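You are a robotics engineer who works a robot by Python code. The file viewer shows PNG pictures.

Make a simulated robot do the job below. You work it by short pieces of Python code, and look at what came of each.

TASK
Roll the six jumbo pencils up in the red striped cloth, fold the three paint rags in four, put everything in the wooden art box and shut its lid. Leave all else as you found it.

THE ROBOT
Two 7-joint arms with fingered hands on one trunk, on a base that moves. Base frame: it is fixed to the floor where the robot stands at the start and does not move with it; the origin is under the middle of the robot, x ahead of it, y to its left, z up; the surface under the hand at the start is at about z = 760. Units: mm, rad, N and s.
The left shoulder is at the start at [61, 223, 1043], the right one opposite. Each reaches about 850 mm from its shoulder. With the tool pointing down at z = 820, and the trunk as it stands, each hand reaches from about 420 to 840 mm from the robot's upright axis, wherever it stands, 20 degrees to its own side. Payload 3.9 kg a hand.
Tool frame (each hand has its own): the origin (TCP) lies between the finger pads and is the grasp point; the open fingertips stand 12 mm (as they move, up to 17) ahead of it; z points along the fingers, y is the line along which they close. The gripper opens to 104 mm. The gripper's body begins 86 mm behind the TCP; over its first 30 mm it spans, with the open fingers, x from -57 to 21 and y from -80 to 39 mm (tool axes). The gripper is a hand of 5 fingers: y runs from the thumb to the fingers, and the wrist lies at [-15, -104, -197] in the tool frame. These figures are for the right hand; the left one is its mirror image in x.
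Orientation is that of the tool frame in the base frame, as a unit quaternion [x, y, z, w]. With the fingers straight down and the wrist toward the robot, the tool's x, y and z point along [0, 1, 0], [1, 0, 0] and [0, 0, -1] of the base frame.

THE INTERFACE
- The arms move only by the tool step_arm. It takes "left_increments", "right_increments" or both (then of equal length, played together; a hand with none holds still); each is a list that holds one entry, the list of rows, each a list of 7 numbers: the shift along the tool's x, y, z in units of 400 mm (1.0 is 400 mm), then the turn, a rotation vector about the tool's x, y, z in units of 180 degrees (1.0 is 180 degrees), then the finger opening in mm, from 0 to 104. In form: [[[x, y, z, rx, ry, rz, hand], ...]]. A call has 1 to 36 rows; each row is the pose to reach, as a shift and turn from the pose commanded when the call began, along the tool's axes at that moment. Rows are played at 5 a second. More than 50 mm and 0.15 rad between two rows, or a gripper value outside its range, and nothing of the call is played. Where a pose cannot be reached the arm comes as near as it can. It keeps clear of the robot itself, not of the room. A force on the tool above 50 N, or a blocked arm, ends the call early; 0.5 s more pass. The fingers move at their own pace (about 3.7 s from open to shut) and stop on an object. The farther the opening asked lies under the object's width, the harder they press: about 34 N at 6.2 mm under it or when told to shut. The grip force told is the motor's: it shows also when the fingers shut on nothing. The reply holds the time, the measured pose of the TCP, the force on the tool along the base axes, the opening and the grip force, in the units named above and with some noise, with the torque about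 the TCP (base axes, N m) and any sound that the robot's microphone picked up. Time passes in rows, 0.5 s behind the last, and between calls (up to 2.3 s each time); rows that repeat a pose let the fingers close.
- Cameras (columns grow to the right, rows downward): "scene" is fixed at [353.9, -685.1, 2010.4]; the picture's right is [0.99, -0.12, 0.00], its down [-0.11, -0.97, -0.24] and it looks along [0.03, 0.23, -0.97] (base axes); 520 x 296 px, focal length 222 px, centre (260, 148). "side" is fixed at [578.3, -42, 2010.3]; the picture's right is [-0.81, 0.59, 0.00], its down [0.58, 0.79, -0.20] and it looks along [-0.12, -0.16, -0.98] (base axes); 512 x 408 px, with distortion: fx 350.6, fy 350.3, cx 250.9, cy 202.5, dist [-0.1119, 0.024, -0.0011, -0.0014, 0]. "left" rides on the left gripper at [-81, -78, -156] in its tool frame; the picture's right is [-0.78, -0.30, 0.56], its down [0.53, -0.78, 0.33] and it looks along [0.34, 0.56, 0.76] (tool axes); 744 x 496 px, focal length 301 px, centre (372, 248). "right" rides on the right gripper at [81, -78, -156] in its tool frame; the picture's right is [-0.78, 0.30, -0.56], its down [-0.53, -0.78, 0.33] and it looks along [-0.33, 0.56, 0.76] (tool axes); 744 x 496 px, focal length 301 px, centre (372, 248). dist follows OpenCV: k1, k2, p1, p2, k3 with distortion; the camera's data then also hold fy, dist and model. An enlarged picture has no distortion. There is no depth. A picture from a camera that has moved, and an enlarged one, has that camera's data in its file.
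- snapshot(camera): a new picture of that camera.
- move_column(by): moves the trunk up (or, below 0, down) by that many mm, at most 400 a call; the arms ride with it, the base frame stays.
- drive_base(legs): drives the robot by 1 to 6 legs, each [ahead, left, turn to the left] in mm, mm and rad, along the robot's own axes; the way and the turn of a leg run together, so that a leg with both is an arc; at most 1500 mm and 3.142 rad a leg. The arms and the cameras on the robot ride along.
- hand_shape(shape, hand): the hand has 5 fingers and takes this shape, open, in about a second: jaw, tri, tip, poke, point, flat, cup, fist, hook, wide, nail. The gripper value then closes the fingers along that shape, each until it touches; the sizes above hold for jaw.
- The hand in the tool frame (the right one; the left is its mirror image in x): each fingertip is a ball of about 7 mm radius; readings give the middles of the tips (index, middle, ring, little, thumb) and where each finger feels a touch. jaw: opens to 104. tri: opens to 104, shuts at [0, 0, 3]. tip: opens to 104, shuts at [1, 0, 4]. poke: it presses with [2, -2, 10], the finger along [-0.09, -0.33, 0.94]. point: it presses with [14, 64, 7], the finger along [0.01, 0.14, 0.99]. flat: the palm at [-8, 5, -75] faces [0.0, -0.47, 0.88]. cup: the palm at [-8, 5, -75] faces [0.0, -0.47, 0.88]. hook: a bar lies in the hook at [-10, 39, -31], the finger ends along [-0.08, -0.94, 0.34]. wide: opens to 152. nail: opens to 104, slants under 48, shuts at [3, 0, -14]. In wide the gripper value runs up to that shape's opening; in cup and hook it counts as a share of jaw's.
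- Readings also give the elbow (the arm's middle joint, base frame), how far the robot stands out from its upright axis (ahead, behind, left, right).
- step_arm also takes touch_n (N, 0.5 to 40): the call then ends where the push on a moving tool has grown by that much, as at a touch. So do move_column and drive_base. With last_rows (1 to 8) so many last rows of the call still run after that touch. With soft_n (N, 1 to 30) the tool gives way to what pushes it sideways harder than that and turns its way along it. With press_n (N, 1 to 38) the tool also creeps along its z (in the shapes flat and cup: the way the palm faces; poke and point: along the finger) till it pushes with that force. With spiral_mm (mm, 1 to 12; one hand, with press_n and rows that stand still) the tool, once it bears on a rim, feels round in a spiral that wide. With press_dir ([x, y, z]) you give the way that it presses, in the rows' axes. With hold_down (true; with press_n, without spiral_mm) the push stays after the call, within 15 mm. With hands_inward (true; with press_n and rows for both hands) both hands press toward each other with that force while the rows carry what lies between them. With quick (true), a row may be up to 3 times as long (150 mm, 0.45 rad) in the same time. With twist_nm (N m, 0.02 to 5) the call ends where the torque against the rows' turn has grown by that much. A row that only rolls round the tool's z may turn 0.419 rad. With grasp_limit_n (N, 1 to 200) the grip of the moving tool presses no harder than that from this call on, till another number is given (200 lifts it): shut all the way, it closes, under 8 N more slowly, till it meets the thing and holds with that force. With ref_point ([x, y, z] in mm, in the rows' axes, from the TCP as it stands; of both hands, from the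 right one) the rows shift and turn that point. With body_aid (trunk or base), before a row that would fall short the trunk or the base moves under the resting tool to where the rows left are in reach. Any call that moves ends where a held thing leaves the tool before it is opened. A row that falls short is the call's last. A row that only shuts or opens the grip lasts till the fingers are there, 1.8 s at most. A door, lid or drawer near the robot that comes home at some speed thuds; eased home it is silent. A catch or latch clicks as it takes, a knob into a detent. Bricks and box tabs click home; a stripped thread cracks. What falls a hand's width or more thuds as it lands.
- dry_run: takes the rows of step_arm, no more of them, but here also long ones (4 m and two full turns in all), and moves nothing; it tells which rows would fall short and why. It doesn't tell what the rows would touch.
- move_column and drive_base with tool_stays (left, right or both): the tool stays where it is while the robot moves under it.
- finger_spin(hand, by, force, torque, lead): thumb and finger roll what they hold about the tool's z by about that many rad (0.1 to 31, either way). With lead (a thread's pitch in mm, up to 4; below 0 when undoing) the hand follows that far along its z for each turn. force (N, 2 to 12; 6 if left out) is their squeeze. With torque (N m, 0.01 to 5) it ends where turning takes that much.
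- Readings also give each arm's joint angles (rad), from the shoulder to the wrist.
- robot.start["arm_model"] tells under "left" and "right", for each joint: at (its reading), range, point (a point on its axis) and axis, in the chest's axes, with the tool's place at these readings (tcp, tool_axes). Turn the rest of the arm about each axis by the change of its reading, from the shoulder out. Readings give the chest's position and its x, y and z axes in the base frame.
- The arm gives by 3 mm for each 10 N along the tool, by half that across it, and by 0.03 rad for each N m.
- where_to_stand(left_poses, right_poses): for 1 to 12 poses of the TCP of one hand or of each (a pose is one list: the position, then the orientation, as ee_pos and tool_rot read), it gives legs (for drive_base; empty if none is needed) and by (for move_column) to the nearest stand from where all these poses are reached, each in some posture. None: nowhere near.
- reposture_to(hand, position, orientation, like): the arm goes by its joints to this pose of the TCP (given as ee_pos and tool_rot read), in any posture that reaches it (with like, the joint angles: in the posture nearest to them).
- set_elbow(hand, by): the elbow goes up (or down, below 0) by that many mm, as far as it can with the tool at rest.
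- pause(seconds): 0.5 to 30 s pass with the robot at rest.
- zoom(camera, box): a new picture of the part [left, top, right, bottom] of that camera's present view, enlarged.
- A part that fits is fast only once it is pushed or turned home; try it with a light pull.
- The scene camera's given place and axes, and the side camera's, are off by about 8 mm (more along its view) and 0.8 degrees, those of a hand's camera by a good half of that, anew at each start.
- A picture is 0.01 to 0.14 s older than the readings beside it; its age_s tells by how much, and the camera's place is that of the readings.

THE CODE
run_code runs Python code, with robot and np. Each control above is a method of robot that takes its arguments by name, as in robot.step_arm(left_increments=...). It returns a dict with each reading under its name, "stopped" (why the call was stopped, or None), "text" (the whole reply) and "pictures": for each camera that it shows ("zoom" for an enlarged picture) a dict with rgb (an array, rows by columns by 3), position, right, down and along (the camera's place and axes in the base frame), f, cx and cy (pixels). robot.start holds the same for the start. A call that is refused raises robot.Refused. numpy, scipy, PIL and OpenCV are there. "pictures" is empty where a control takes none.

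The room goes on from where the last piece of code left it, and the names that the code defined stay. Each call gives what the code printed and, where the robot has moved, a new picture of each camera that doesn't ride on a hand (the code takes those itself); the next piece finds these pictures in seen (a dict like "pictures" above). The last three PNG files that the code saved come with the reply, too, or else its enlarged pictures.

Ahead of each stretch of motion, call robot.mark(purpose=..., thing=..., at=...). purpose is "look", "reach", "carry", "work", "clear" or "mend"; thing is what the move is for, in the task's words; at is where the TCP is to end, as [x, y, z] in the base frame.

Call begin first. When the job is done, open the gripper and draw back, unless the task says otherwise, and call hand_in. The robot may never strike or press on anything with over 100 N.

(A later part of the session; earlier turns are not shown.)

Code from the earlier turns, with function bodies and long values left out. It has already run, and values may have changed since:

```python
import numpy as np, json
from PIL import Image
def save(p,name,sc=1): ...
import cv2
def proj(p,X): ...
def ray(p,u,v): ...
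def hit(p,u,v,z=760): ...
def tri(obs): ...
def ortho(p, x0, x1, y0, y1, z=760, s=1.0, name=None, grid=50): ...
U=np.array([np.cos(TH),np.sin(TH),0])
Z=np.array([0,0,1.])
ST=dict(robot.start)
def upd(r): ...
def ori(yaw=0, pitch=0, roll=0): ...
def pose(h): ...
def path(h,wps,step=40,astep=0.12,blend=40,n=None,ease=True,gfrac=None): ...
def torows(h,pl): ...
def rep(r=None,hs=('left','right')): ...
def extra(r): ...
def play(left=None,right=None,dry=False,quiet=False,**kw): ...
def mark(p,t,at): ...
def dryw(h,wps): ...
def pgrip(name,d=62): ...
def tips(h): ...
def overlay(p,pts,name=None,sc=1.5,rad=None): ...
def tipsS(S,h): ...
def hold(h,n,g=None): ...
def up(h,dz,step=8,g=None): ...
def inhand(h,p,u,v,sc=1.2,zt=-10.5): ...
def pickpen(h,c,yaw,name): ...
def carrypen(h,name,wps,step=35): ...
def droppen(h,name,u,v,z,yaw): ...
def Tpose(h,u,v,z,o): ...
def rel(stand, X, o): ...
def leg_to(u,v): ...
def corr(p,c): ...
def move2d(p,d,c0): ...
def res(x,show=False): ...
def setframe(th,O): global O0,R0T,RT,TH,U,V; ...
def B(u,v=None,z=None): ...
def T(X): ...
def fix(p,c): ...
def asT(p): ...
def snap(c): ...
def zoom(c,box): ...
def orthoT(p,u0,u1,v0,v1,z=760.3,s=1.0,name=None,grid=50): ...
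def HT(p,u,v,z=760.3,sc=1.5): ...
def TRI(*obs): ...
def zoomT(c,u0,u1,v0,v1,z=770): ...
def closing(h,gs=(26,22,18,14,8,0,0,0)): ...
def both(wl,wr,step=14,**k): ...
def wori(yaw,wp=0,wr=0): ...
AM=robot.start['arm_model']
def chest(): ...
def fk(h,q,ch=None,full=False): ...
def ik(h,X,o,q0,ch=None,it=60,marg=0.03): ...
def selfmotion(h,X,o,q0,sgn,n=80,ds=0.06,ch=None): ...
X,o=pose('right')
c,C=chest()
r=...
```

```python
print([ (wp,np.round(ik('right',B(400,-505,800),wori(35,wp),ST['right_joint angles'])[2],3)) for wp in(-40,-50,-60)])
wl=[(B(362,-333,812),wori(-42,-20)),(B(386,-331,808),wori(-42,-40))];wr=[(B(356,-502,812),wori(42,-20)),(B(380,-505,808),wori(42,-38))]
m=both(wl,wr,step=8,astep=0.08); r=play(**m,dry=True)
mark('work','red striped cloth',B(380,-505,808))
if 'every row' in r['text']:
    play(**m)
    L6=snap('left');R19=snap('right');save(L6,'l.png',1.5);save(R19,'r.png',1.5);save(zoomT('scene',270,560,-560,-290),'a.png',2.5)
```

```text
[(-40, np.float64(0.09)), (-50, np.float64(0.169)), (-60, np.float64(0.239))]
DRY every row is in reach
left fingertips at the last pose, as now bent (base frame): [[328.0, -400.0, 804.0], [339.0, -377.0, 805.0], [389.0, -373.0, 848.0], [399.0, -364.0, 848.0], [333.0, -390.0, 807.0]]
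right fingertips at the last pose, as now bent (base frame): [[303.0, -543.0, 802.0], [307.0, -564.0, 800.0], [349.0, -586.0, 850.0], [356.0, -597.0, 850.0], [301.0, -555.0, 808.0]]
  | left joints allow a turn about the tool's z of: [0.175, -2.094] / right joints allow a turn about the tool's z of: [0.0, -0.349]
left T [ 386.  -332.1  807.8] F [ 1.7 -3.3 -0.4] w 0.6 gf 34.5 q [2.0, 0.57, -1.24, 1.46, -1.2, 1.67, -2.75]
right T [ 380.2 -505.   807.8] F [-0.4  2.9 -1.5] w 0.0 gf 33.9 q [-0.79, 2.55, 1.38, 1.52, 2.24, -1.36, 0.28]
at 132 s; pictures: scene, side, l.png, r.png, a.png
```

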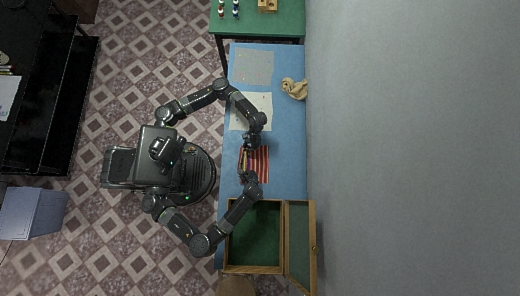

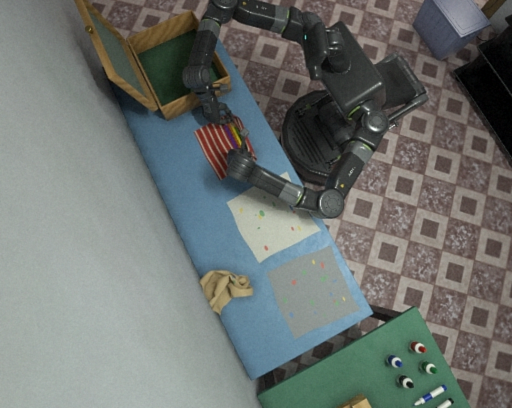

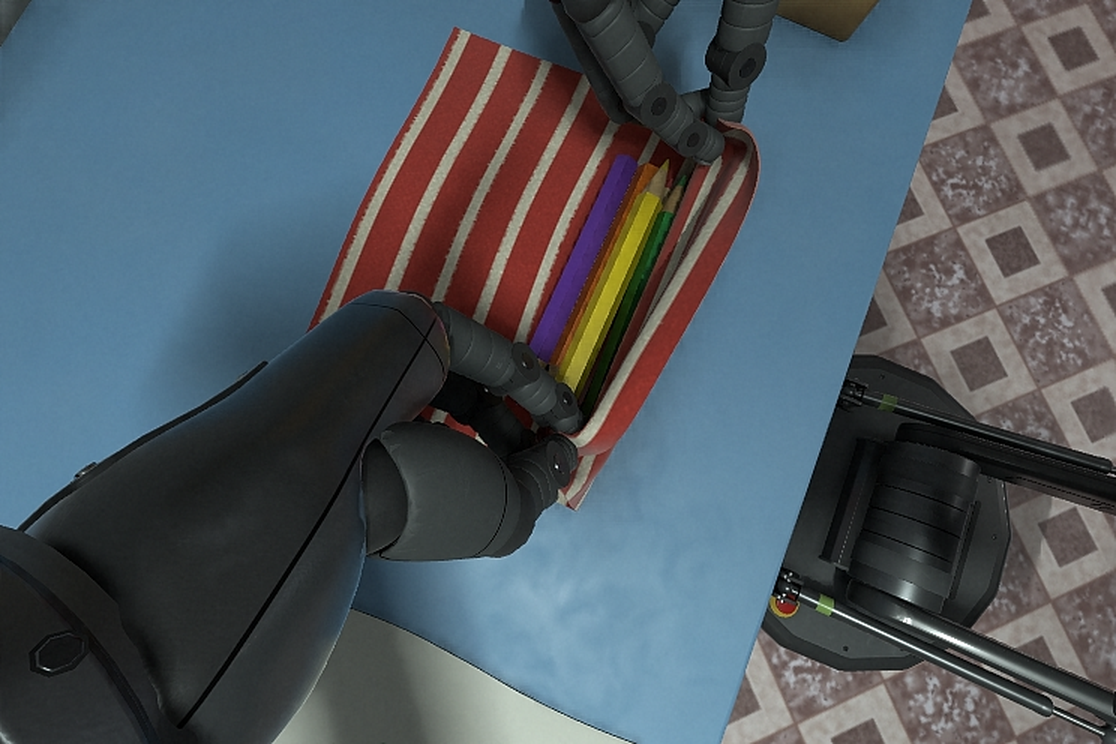

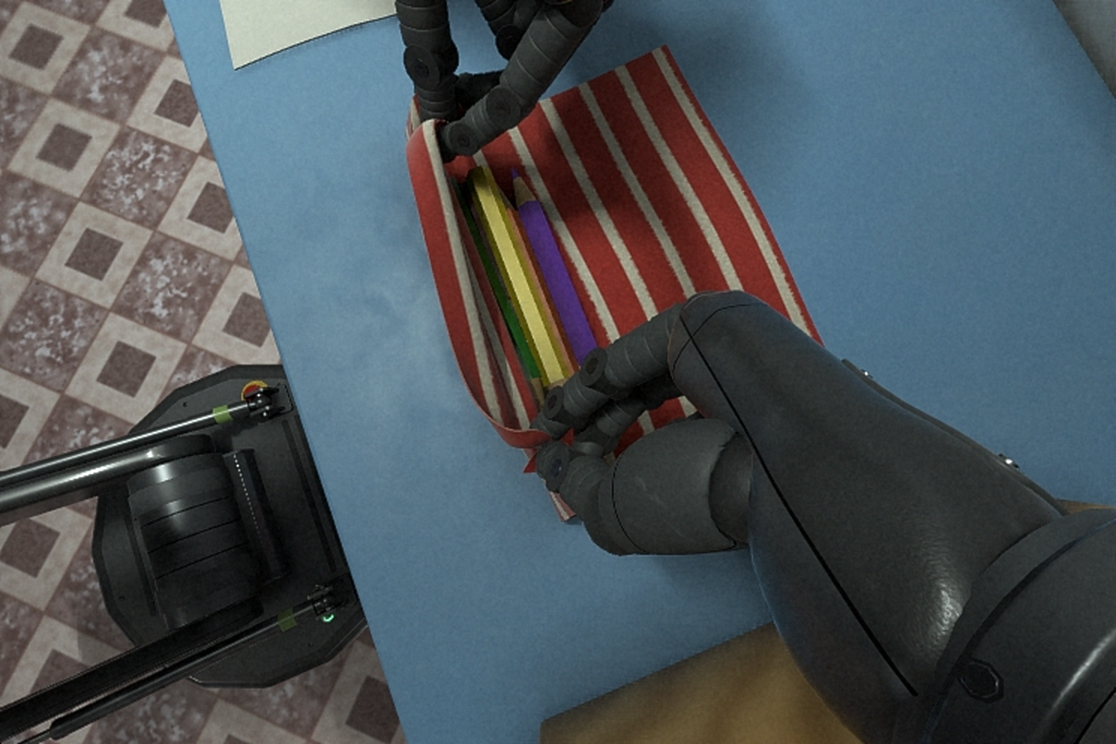

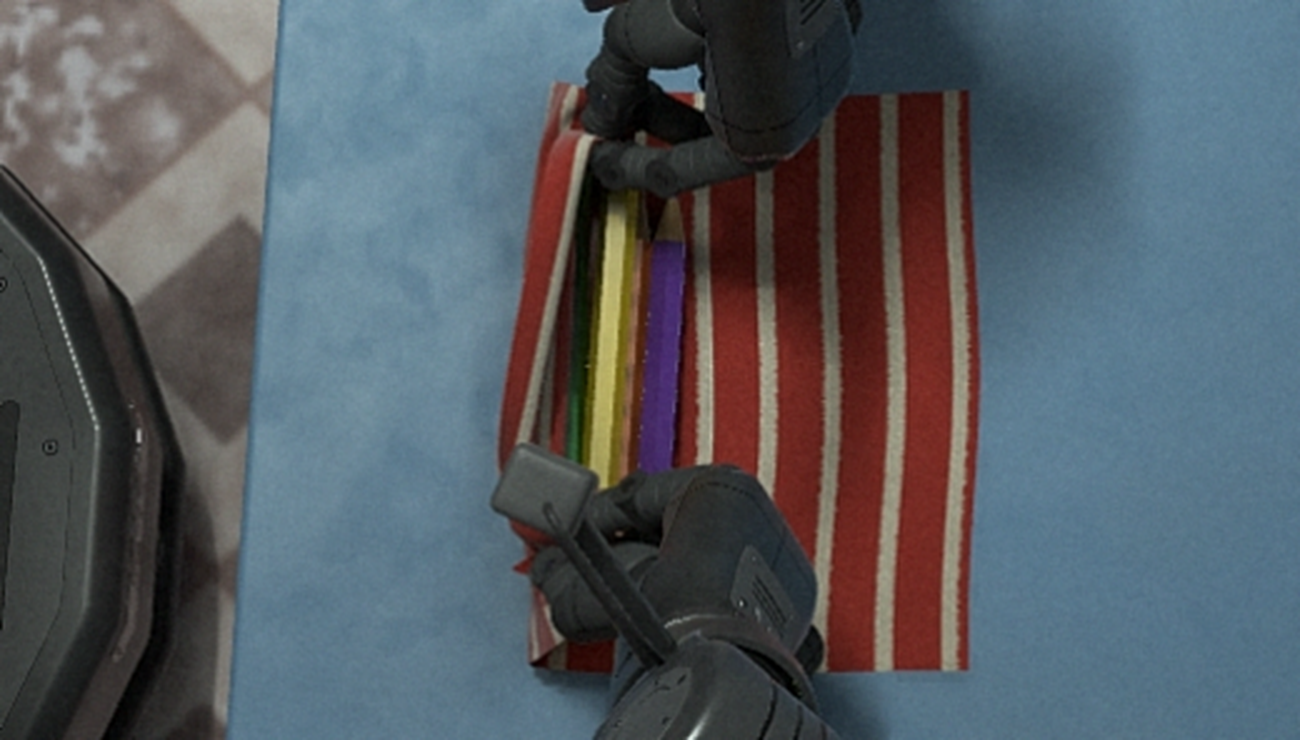

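```python
for wpr in(-38,-34,-30,-26):
    wl=[(B(410,-333,805),wori(-42,-46)),(B(430,-334,800),wori(-42,-50))];wr=[(B(405,-504,805),wori(42,(wpr-38)/2)),(B(427,-504,800),wori(42,wpr))]
    m=both(wl,wr,step=8,astep=0.08); r=robot.dry_run(**{k+'_increments':[torows(k,v)] for k,v in m.items()}); print(wpr,[l[:150] for l in r['text'].split('\n') if 'fingertips' not in l])
    if 'every row' in r['text']: break
mark('work','red striped cloth',B(427,-504,800))
if 'every row' in r['text']:
    play(**m)
    L6=snap('left');R19=snap('right');save(L6,'l.png',1.5);save(R19,'r.png',1.5);save(zoomT('scene',300,560,-560,-290),'a.png',2.5)
```

```text
-38 ['right hand would fall short: row 2, 3, 4, 5, 6, 7, 8 (row 2: joint 2 at its end (1 is at the shoulder); short by 4.0 mm and 0.0 rad; another posture o']
-34 ['right hand would fall short: row 3, 4, 5, 6, 7, 8 (row 3: joint 2 at its end (1 is at the shoulder); short by 9.0 mm and 0.017 rad; another posture of']
-30 ['right hand would fall short: row 3, 4, 5, 6, 7, 8 (row 3: joint 2 at its end (1 is at the shoulder); short by 6.0 mm and 0.017 rad; another posture of']
-26 ['every row is in reach']
  | left joints allow a turn about the tool's z of: [0.0, -1.571] / right joints allow a turn about the tool's z of: [0.0, 0.0]
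left T [ 430.7 -333.5  799.1] F [ 1.7 -2.7 -0.7] w 0.0 gf 34.0 q [2.01, 0.38, -1.28, 1.03, -1.15, 1.82, -2.91]
right T [ 427.9 -506.5  799.1] F [-0.6  2.8 -0.6] w 0.0 gf 33.8 q [-0.92, 2.55, 1.58, 1.5, 1.96, -1.36, 0.29]
at 138 s; pictures: scene, side, l.png, r.png, a.png
```

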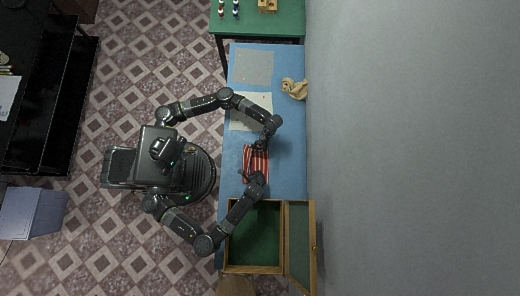

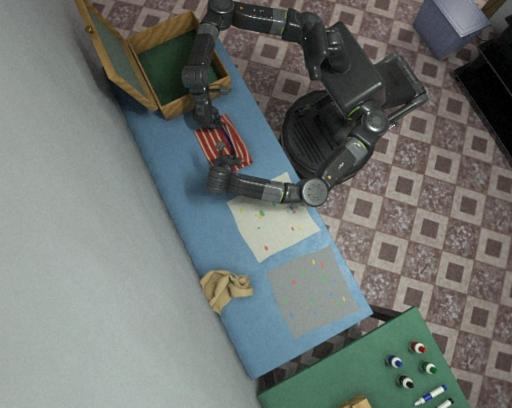

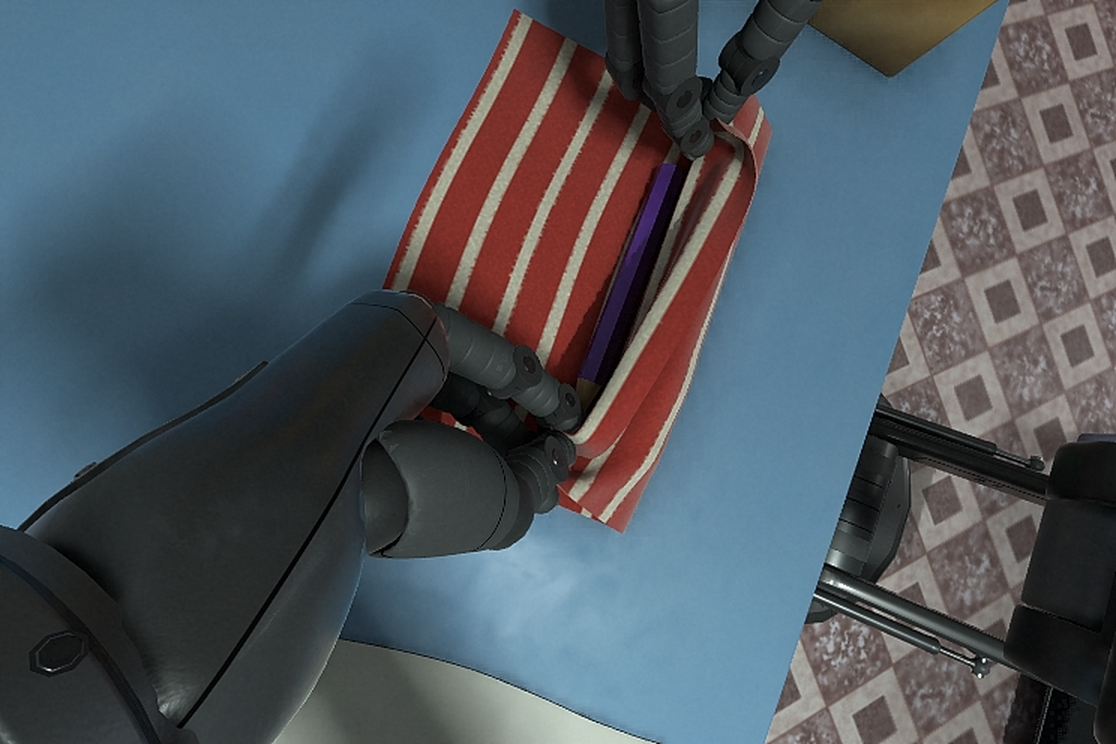

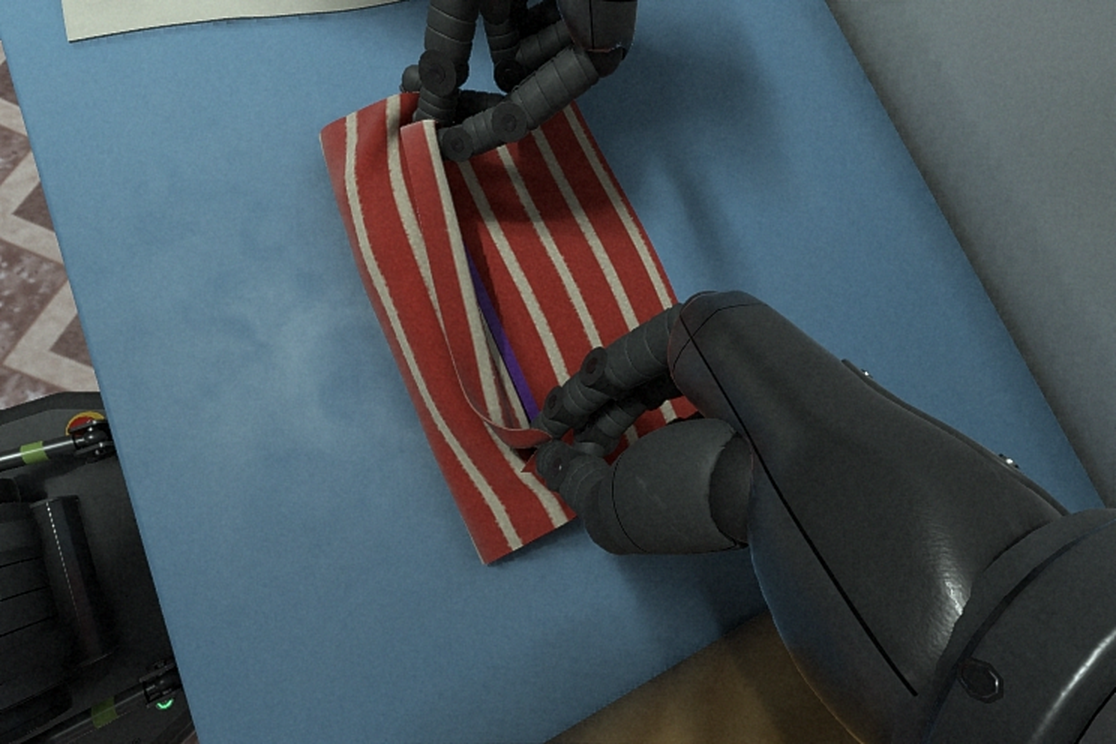

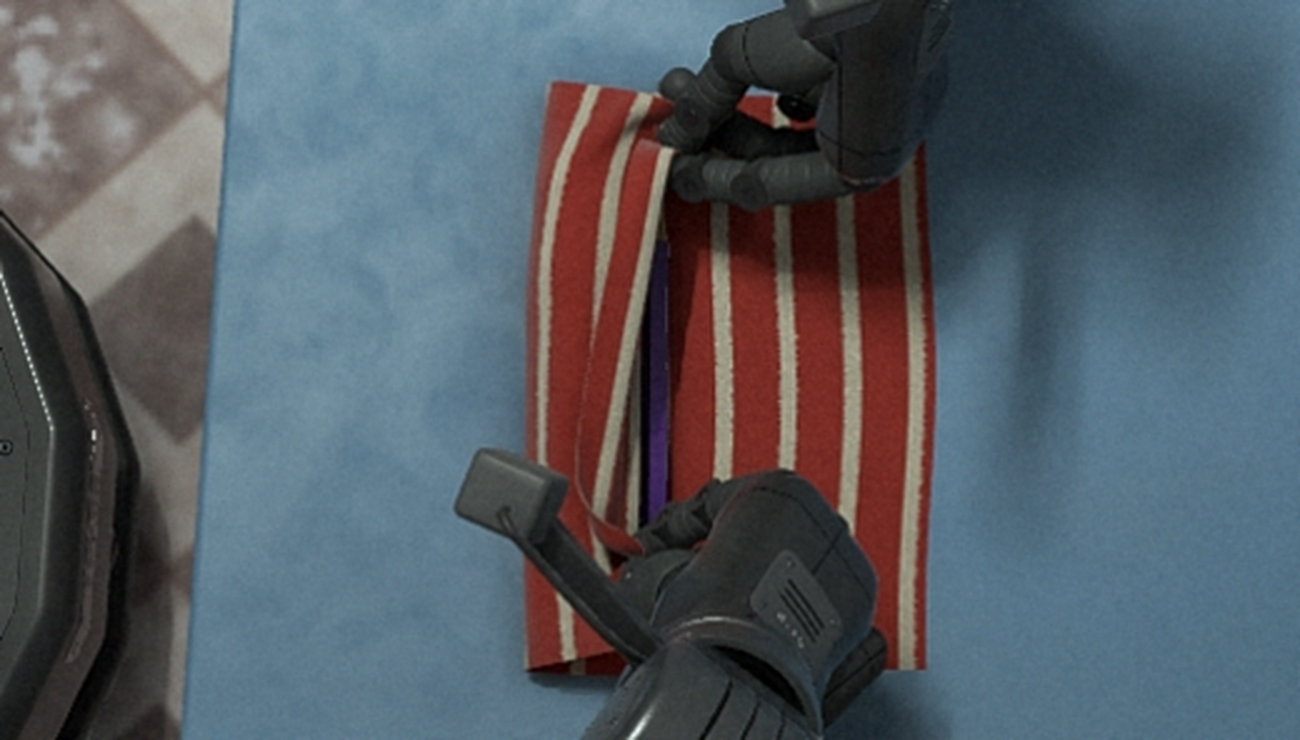

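```python
wl=[(B(440,-335,790),wori(-42,-46),0)];wr=[(B(437,-504,790),wori(42,-22),0)]
m=both(wl,wr,step=6)
m['left']+=[(B(441,-335,790),wori(-42,-46),20)]*2;m['right']+=[(B(438,-504,790),wori(42,-22),20)]*2
r=play(**m,dry=True)
mark('work','red striped cloth',B(438,-504,790))
if 'every row' in r['text']:
    play(**m); print(ST['left_fingertips'],ST['right_fingertips'])
    L6=snap('left');R19=snap('right');save(L6,'l.png',1.5);save(R19,'r.png',1.5);save(zoomT('scene',300,560,-560,-290),'a.png',2.5)
```

```text
DRY every row is in reach
left fingertips at the last pose, as now bent (base frame): [[381.0, -414.0, 785.0], [391.0, -386.0, 791.0], [446.0, -384.0, 826.0], [456.0, -376.0, 824.0], [389.0, -405.0, 788.0]]
right fingertips at the last pose, as now bent (base frame): [[360.0, -548.0, 785.0], [365.0, -568.0, 785.0], [393.0, -588.0, 845.0], [400.0, -599.0, 847.0], [358.0, -558.0, 791.0]]
  | left joints allow a turn about the tool's z of: [0.0, -1.745] / right joints allow a turn about the tool's z of: [0.0, 0.0]
left T [ 441.  -334.7  790.1] F [ 2.3 -0.1 -0.5] w 21.8 gf 0.1 q [2.0, 0.39, -1.28, 1.05, -1.2, 1.77, -2.95]
right T [ 438.  -503.5  790.2] F [-0.9  0.  -0.6] w 21.0 gf 0.0 q [-0.93, 2.55, 1.57, 1.51, 1.9, -1.3, 0.27]
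[[-7.2, 16.9, 3.4], [9.9, 18.2, 4.0], [25.0, -7.3, -57.6], [36.3, -8.7, -62.9], [0.9, -19.0, 3.0]] [[8.4, 17.2, 3.6], [-9.2, 16.9, 4.5], [-24.9, -6.9, -55.2], [-37.4, -8.4, -61.9], [0.3, -18.6, 3.1]]
at 142 s; pictures: scene, side, l.png, r.png, a.png
```

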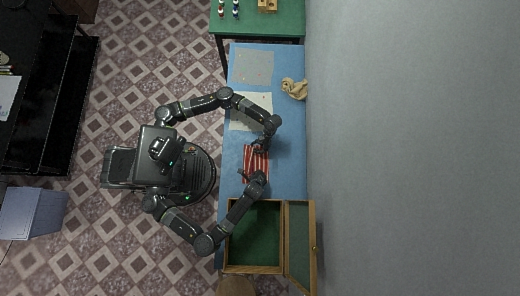

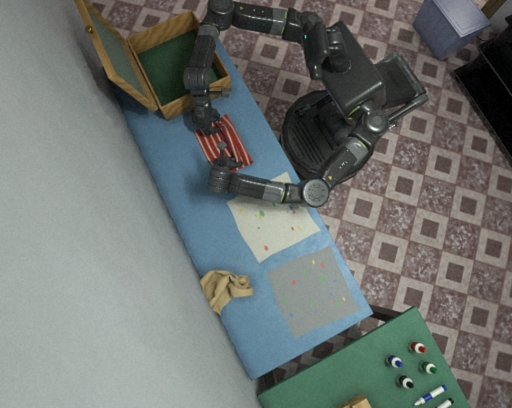

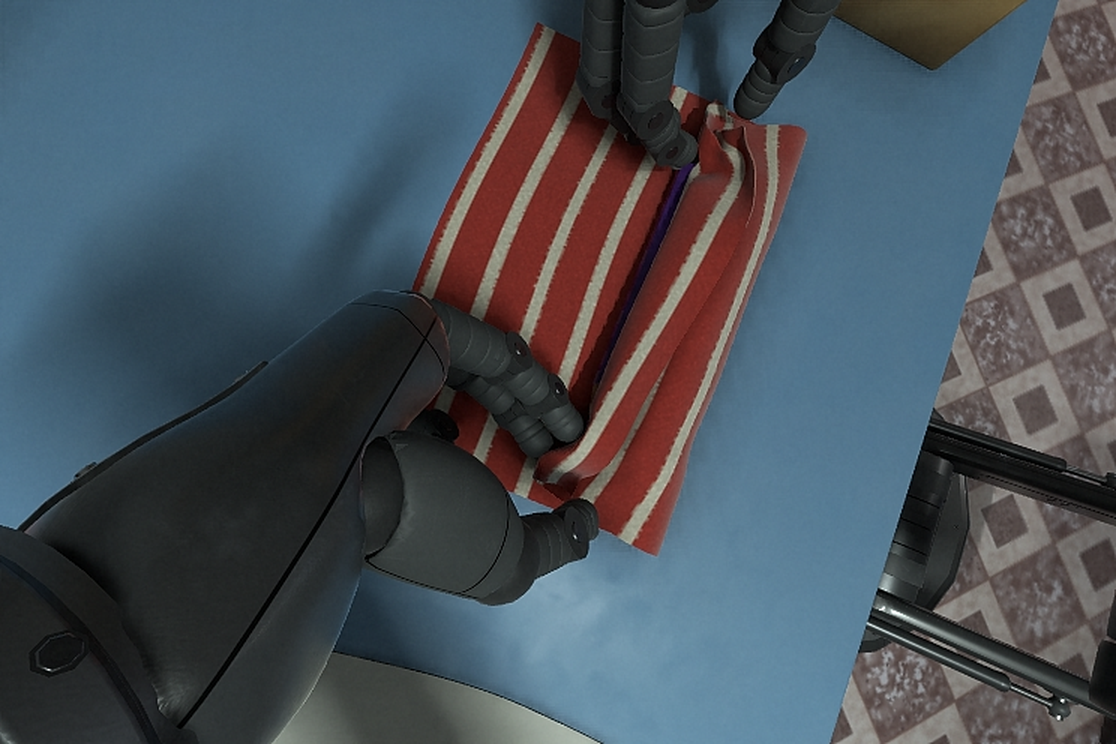

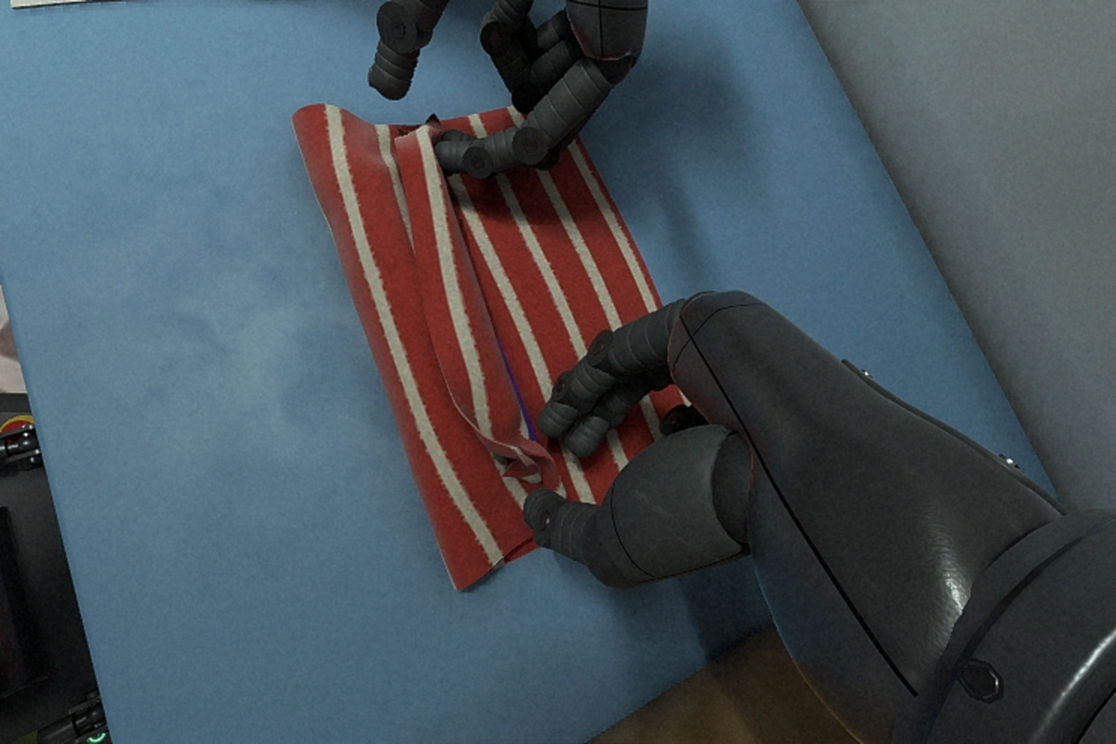

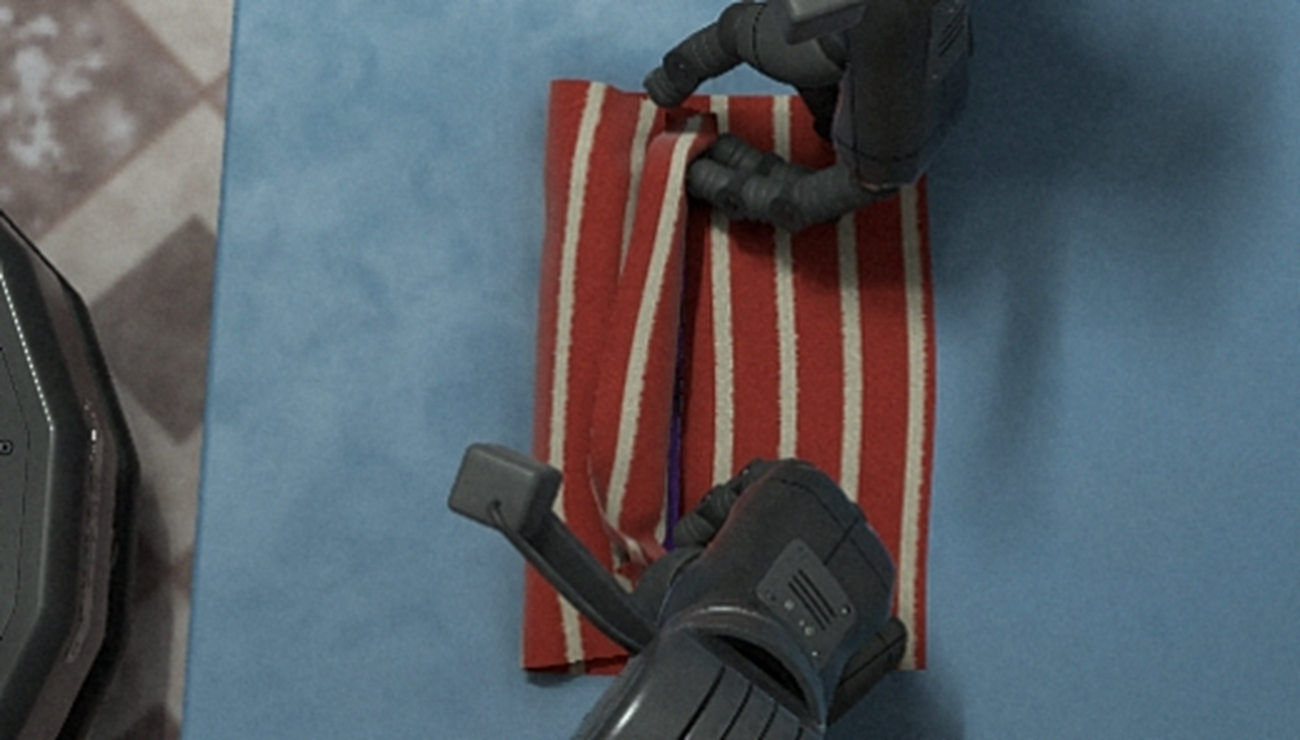

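```python
wl=[(B(440,-333,822),wori(-42,-38)),(B(400,-342,830),wori(-42,-20)),(B(372,-350,818),wori(-42,-8))]
wr=[(B(436,-505,822),wori(42,-18)),(B(396,-496,830),wori(42,-12)),(B(368,-488,818),wori(42,-8))]
m=both(wl,wr,step=16,astep=0.1); r=play(**m,dry=True)
mark('mend','red striped cloth',B(368,-488,818))
if 'every row' in r['text']:
    play(**m)
    L8=snap('left');R21=snap('right');save(L8,'l.png',1.5);save(R21,'r.png',1.5);ZS8=zoomT('scene',300,560,-560,-290);save(ZS8,'a.png',2.5)
    print(L6['T']['position'],R19['T']['position'],L8['T']['position'],R21['T']['position'])
```

```text
DRY every row is in reach
left fingertips at the last pose, as now bent (base frame): [[320.0, -420.0, 813.0], [333.0, -410.0, 811.0], [338.0, -382.0, 872.0], [346.0, -373.0, 877.0], [304.0, -388.0, 817.0]]
right fingertips at the last pose, as now bent (base frame): [[300.0, -520.0, 814.0], [310.0, -535.0, 811.0], [307.0, -563.0, 871.0], [314.0, -573.0, 877.0], [277.0, -547.0, 817.0]]
  | left joints allow a turn about the tool's z of: [0.349, -5.76] / right joints allow a turn about the tool's z of: [0.524, -1.047]
left T [ 371.6 -349.6  817.5] F [ 0.7 -0.2  0.2] w 20.2 gf 0.0 q [2.08, 0.72, -1.25, 1.97, -1.57, 1.39, -2.56]
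right T [ 367.2 -487.3  818.3] F [-0.3 -0.2  0. ] w 20.2 gf 0.1 q [-0.77, 2.42, 1.54, 1.97, 1.72, -1.16, 0.59]
[ 474.2 -347.9  969.7] [ 392.7 -490.1  973. ] [ 287.1 -362.7  979.9] [ 278.9 -473.8  985.2]
at 144 s; pictures: scene, side, l.png, r.png, a.png
```

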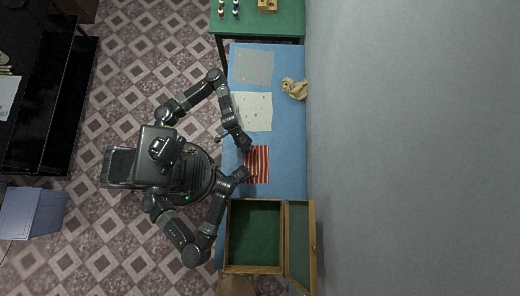

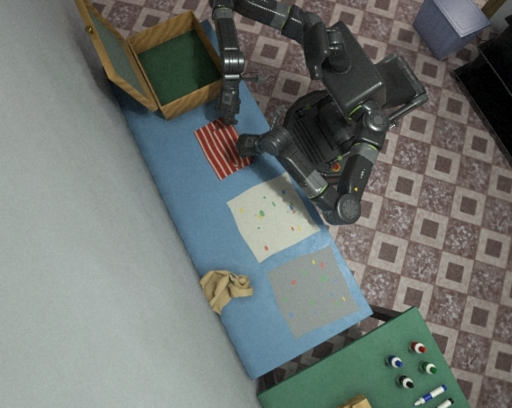

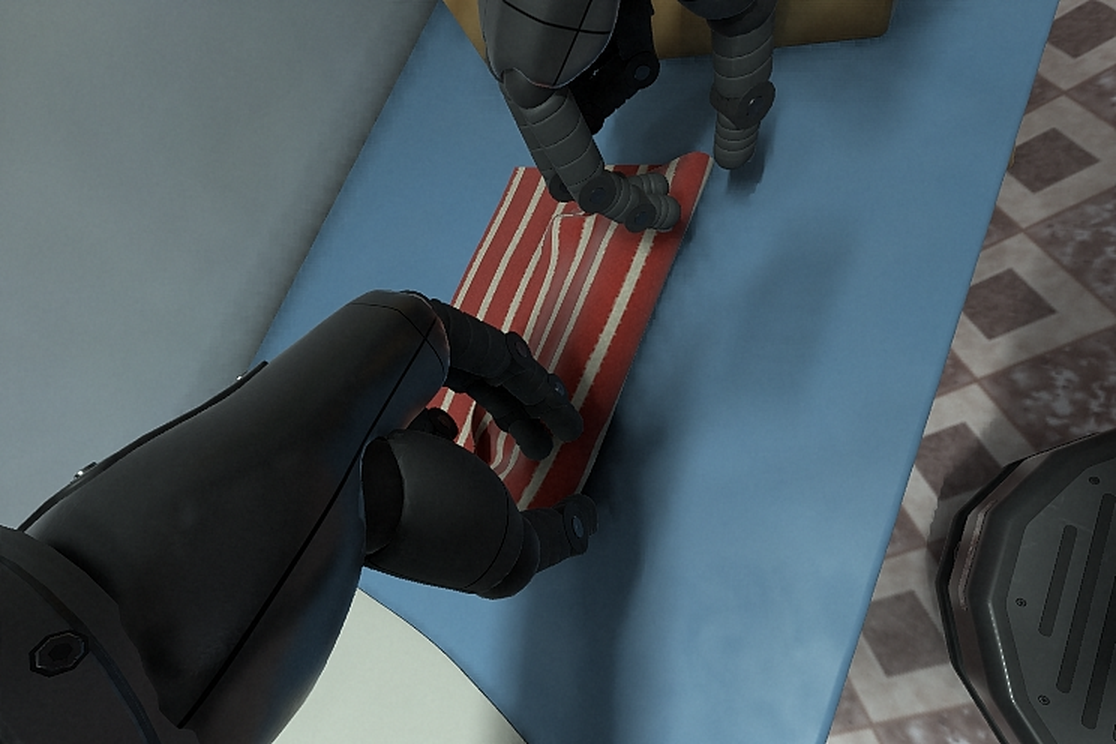

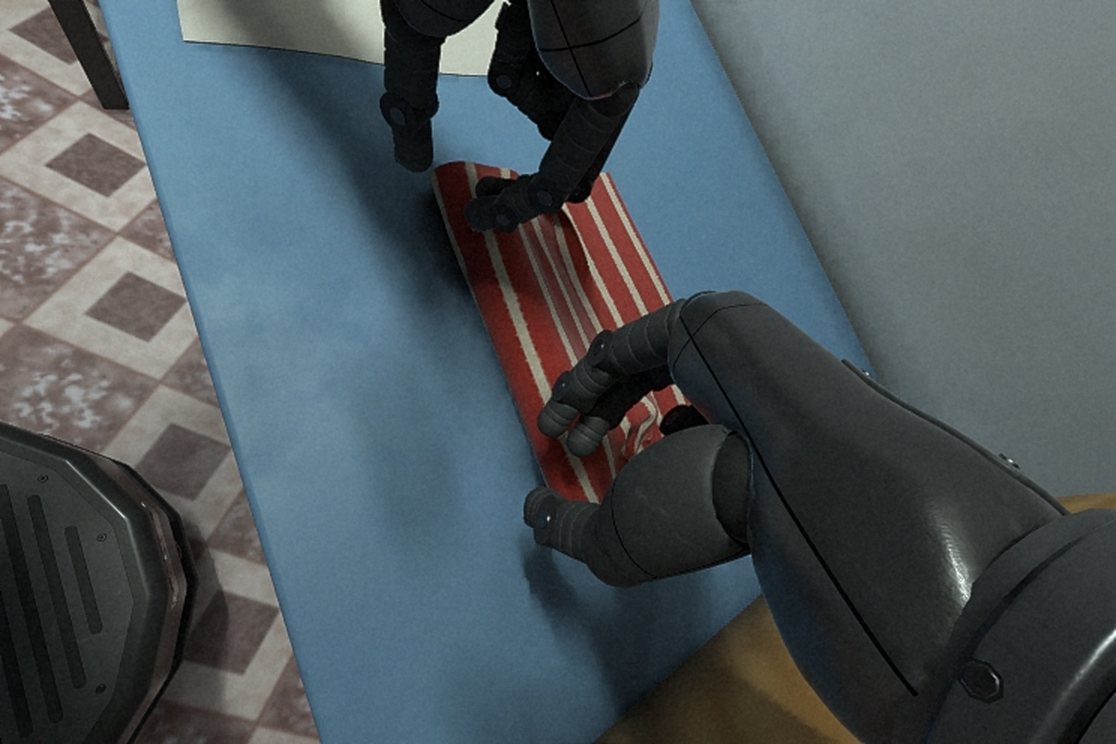

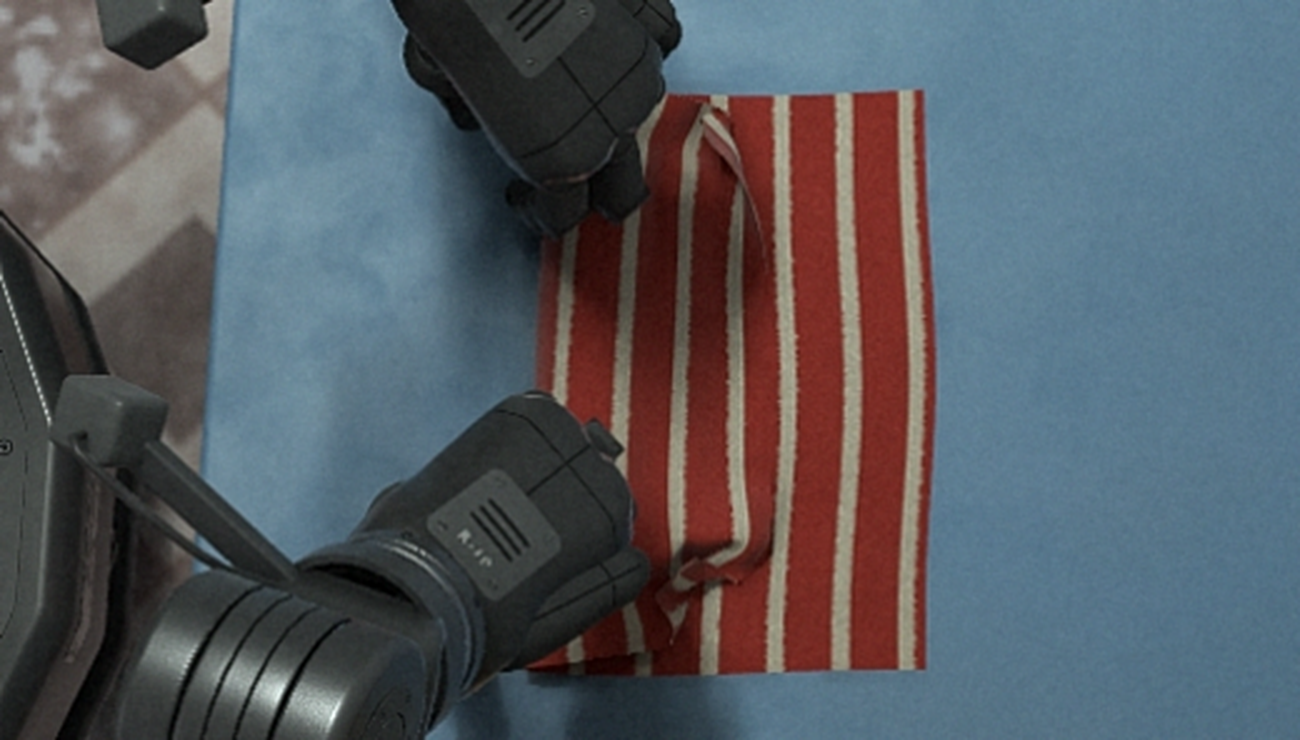

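```python
def profile(p,v,u0,u1,z):
    q=asT(p); us=np.arange(u0,u1,0.25); X=np.stack([us,np.full_like(us,v),np.full_like(us,z)],1); uv=proj(q,X).astype(np.float32)-.5
    c=cv2.remap(q['rgb'],uv[None,:,0],uv[None,:,1],cv2.INTER_LINEAR)[0].astype(float)
    w=(c[:,1]/(c[:,0]+1)>0.72)&(c[:,2]/(c[:,0]+1)<1.05)
    from scipy.ndimage import label
    l,n=label(w); return [float(us[l==i].mean()) for i in range(1,n+1) if (l==i).sum()>3]
def cross(pa,ua,pb,ub,z):
    A,Bb=pa['T']['position'],pb['T']['position']; a=np.array([ua-A[0],z-A[2]]);b=np.array([ub-Bb[0],z-Bb[2]])
    t=np.linalg.solve(np.stack([a,-b],1),(Bb-A)[[0,2]]); return A[[0,2]]+t[0]*a
for v in(-410,-430):
    print(v,np.round(profile(L8,v,340,560,780),1),np.round(profile(R21,v,340,560,780),1),np.round(profile(ZS8,v,375,560,780),1))
print(ZS8['T']['position'])
a=orthoT(L8,340,560,-560,-290,780,s=3,grid=20);b=orthoT(R21,340,560,-560,-290,780,s=3,grid=20);c=orthoT(ZS8,340,560,-560,-290,780,s=3,grid=20)
im=Image.new('RGB',(1620,1320));im.paste(a,(0,0));im.paste(b,(810,0));im.paste(c,(0,660));im.paste(orthoT(zoomT('side',330,560,-560,-290),340,560,-560,-290,780,s=3,grid=20),(810,660));im.save('o.png')
```

```text
-410 [393.6 416.9 429.4 440.9 457.4 479.2 503.2 522.9 536.8] [394.6 417.9 430.1 440.9 457.5 479.9 502.5 508.4] [381.6 391.5 414.1 435.2 454.8 473.6 497.6 521.8]
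-430 [393.2 416.6 429.2 442.  458.1 479.8 501.5 507.6] [393.8 417.8 430.2 442.1 459.2 477.1 495.2 508.2 511. ] [381.9 391.  413.8 435.  455.6 475.  498.6 522.1]
[ 460.3 -628.  1999.5]
at 144 s; pictures: o.png
```

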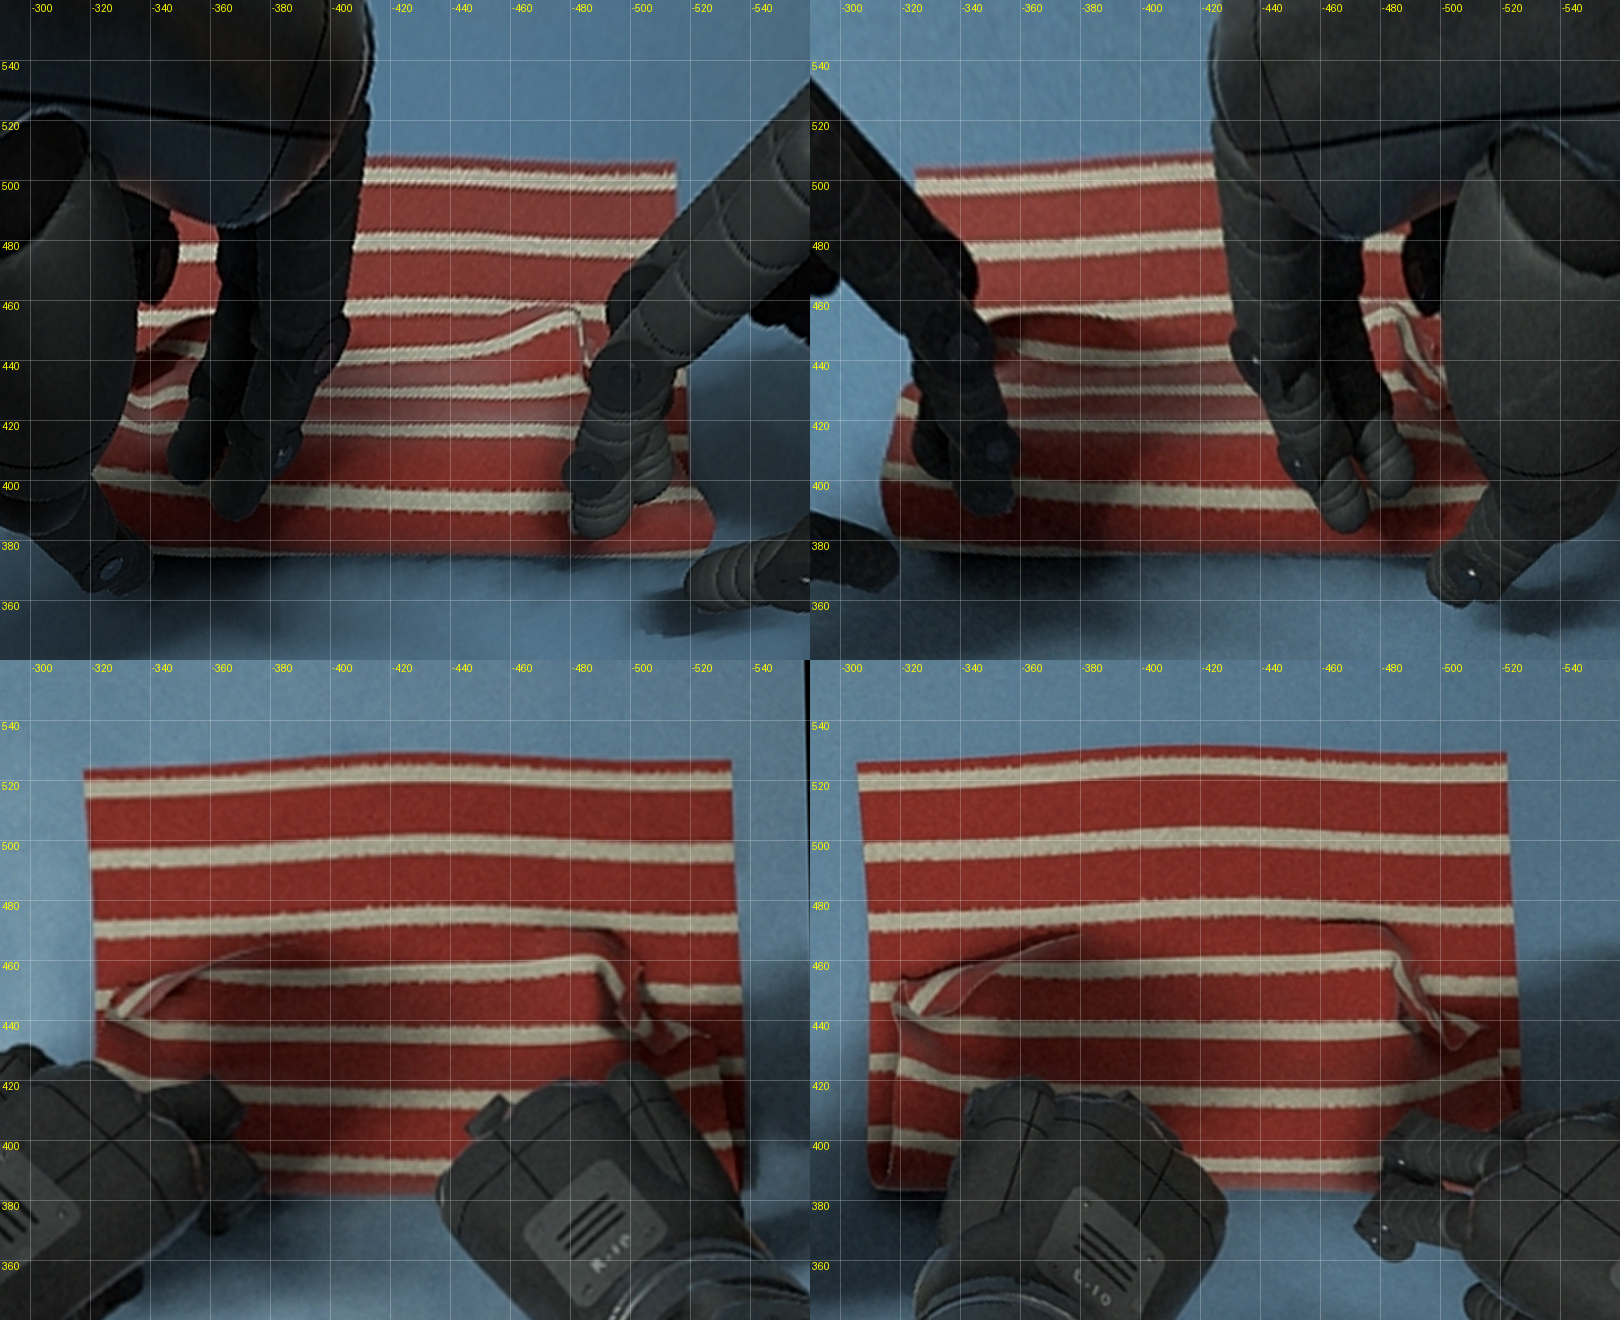

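```python
for a,b in zip([393.4,416.8,429.3,441.5,457.8,479.5,502],[391.3,414,435.1,455.2,474.3,498,522]): print(cross(L8,a,ZS8,b+1,780))
print('purple far side earlier',HT(L6,655,240,767.5),HT(R19,518,400,767.5))
```

```text
[392.4 781.9]
[415.1 782.6]
[435.9 770.7]
[456.1 761. ]
[475.6 759.2]
[499.7 759. ]
[524.1 759.5]
purple far side earlier [ 434.2 -450.1  767.5] [ 435.3 -470.1  767.5]
at 144 s; pictures: none, as the robot has not moved
```

```python
def track(h,wps,q0,ch=None,show=True):
    q=np.array(q0,float); out=[]; rg=np.array(AM[h]['range'])
    for X,o in wps:
        for _ in range(6):   # centre in the null space a little
            q,ep,er=ik(h,X,o,q,ch)
            P,O,pts,ax=fk(h,q,ch,True); J=np.vstack([np.cross(ax,P-pts).T/300,ax.T]); nv=np.linalg.svd(J)[2][-1]
            g=-(1/(rg[:,1]-q+.05)**2-1/(q-rg[:,0]+.05)**2); q=q+nv*np.clip(0.05*(nv@g),-.15,.15)
        q,ep,er=ik(h,X,o,q,ch); P,O,pts,ax=fk(h,q,ch,True); out.append(q.copy())
        if show: print('  ',h,np.round(q,2).tolist(),'err',round(ep),round(er,2),'elbow',T(pts[3]),'wrist',T(pts[5]))
    return out
CH_HI=(np.array([-185.2,-404.6,1049.2]),np.array([[0.9735,-0.1418,-0.1794],[0.1441,0.9896,-0.0001],[0.1776,-0.0258,0.9838]]).T)
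for name,ch in(('low',None),('high',CH_HI)):
  for h,s,q0 in(('right',1,[1.5,.8,-1.5,2.0,.9,-1.1,.9]),('left',-1,ST['left_joint angles']),('left',-1,[1.5,.8,-1.5,2.0,.9,-1.1,.9])):
    print(name,h); v=-424-s*75
    track(h,[(B(502,v,772),wori(s*55,0)),(B(440,v,825),wori(s*55,20)),(B(365,v,795),wori(s*55,45))],q0,ch)
```

```text
low right
   right [1.93, 0.59, -1.24, 1.52, 1.53, -1.22, -0.05] err 0 0.0 elbow [ 261.4 -810.6  883.5] wrist [ 454.4 -593.2  969.2]
   right [1.94, 0.77, -1.17, 2.03, 1.22, -1.16, 0.24] err 0 0.0 elbow [ 226.6 -859.7  891. ] wrist [ 327.7 -593.2  994.1]
   right [1.86, 0.9, -1.38, 2.48, 0.49, -1.1, 0.59] err 19 0.03 elbow [ 195.1 -890.4  870.1] wrist [ 213.7 -590.1  906.4]
low left
   left [1.98, 0.68, -1.33, 1.62, -1.68, 1.14, -2.97] err 30 0.18 elbow [245.2  -9.5 895.7] wrist [ 433.3 -236.4  966.4]
   left [2.34, 0.8, -1.66, 2.02, -1.81, 0.87, -2.8] err 0 0.0 elbow [205.4  21.8 975.8] wrist [ 327.8 -254.8  994. ]
   left [2.25, 0.88, -1.79, 2.48, -2.73, 1.0, -2.28] err 18 0.03 elbow [193.8  41.7 946.7] wrist [ 212.6 -258.1  906.3]
low left
   left [1.93, 0.58, -1.24, 1.51, 1.53, -1.22, -0.04] err 0 0.0 elbow [262.4 -36.7 882.7] wrist [ 454.4 -254.8  969.2]
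   left [1.95, 0.76, -1.18, 2.02, 1.22, -1.17, 0.24] err 0 0.0 elbow [228.4  12.2 890.4] wrist [ 327.8 -254.7  994. ]
   left [2.62, 0.77, -2.19, 2.48, 0.29, -0.9, 1.2] err 18 0.03 elbow [ 183.    17.2 1029.5] wrist [ 212.7 -258.1  906.3]
high right
   right [1.51, 0.45, -1.37, 1.17, 1.53, -0.95, -0.33] err 0 0.0 elbow [ 209.2 -771.4  974.1] wrist [ 454.4 -593.2  969.3]
   right [1.47, 0.72, -1.35, 1.81, 0.98, -0.83, 0.14] err 0 0.0 elbow [ 163.8 -847.5  975.3] wrist [ 327.8 -593.3  994.1]
   right [0.99, 0.84, -1.24, 2.22, -0.01, -0.82, 0.47] err 0 0.0 elbow [  87.1 -877.3  888.2] wrist [ 191.8 -593.2  900.8]
high left
   left [1.77, 0.56, -1.82, 1.42, -1.75, 0.66, -2.97] err 38 0.24 elbow [ 202.   -42.  1043.4] wrist [ 410.2 -251.2  974.4]
   left [1.98, 0.66, -2.03, 1.81, -2.17, 0.48, -2.6] err 0 0.0 elbow [ 177.8  -11.6 1095.2] wrist [ 327.8 -254.8  994.1]
   left [0.89, 0.81, -1.0, 2.2, -2.83, 0.82, -2.97] err 15 0.09 elbow [ 77.3  25.7 867.9] wrist [ 211.1 -240.4  923.9]
high left
   left [1.51, 0.45, -1.37, 1.17, 1.52, -0.95, -0.32] err 0 0.0 elbow [209.9 -75.5 973.1] wrist [ 454.4 -254.7  969.2]
   left [1.47, 0.71, -1.36, 1.81, 0.98, -0.84, 0.15] err 0 0.0 elbow [165.3   0.4 973.9] wrist [ 327.8 -254.7  994. ]
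   left [1.0, 0.83, -1.25, 2.22, -0.01, -0.83, 0.47] err 0 0.0 elbow [ 89.4  30.2 886.5] wrist [ 191.9 -254.7  900.8]
at 144 s; pictures: none, as the robot has not moved
```

```python
def sym(ws,vl,vr,g=None):
    return [(B(u,vl,z),wori(-y,wp),g) for u,z,y,wp in ws],[(B(u,vr,z),wori(y,wp),g) for u,z,y,wp in ws]
mark('mend','red striped cloth',B(370,-480,793))
m=both(*sym([(415,812,42,-4),(422,792,42,-4)],-353,-481),step=14); r=play(**m,dry=True)
if 'every row' in r['text']:
    play(**m)
    m=both(*sym([(408,794,42,-4),(392,793,42,-4),(370,792,42,-4)],-353,-481),step=6)
    play(**m)
    L8=snap('left');R21=snap('right');save(L8,'l.png',1.5);save(R21,'r.png',1.5);ZS8=zoomT('scene',300,560,-560,-290);save(ZS8,'a.png',2.5)
```

```text
DRY every row is in reach
left fingertips at the last pose, as now bent (base frame): [[370.0, -431.0, 788.0], [383.0, -420.0, 787.0], [384.0, -392.0, 847.0], [391.0, -384.0, 853.0], [353.0, -399.0, 790.0]]
right fingertips at the last pose, as now bent (base frame): [[356.0, -522.0, 788.0], [366.0, -537.0, 787.0], [359.0, -564.0, 846.0], [365.0, -574.0, 853.0], [332.0, -549.0, 790.0]]
  | left joints allow a turn about the tool's z of: [0.175, -3.316] / right joints allow a turn about the tool's z of: [0.349, -0.873]
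left T [ 421.6 -353.3  792.1] F [0.5 0.1 0. ] w 20.2 gf 0.1 q [2.02, 0.68, -1.28, 1.86, -1.68, 1.31, -2.66]
right T [ 421.6 -480.8  792. ] F [0.  0.1 0.4] w 20.2 gf 0.1 q [-0.83, 2.48, 1.49, 1.85, 1.6, -1.07, 0.52]
  | right_touch: [[13.7, 17.7, 12.7], -, -, -, -] / left joints allow a turn about the tool's z of: [0.349, -5.76] / right joints allow a turn about the tool's z of: [0.524, -1.222]
left T [ 370.  -352.8  792.4] F [0.7 0.  0.3] w 19.9 gf 0.2 q [2.04, 0.74, -1.28, 2.06, -1.69, 1.32, -2.52]
right T [ 370.9 -480.9  791.9] F [ 0.3 -0.4  0.5] w 19.1 gf 0.2 q [-0.8, 2.42, 1.49, 2.05, 1.55, -1.08, 0.69]
at 149 s; pictures: scene, side, l.png, r.png, a.png
```

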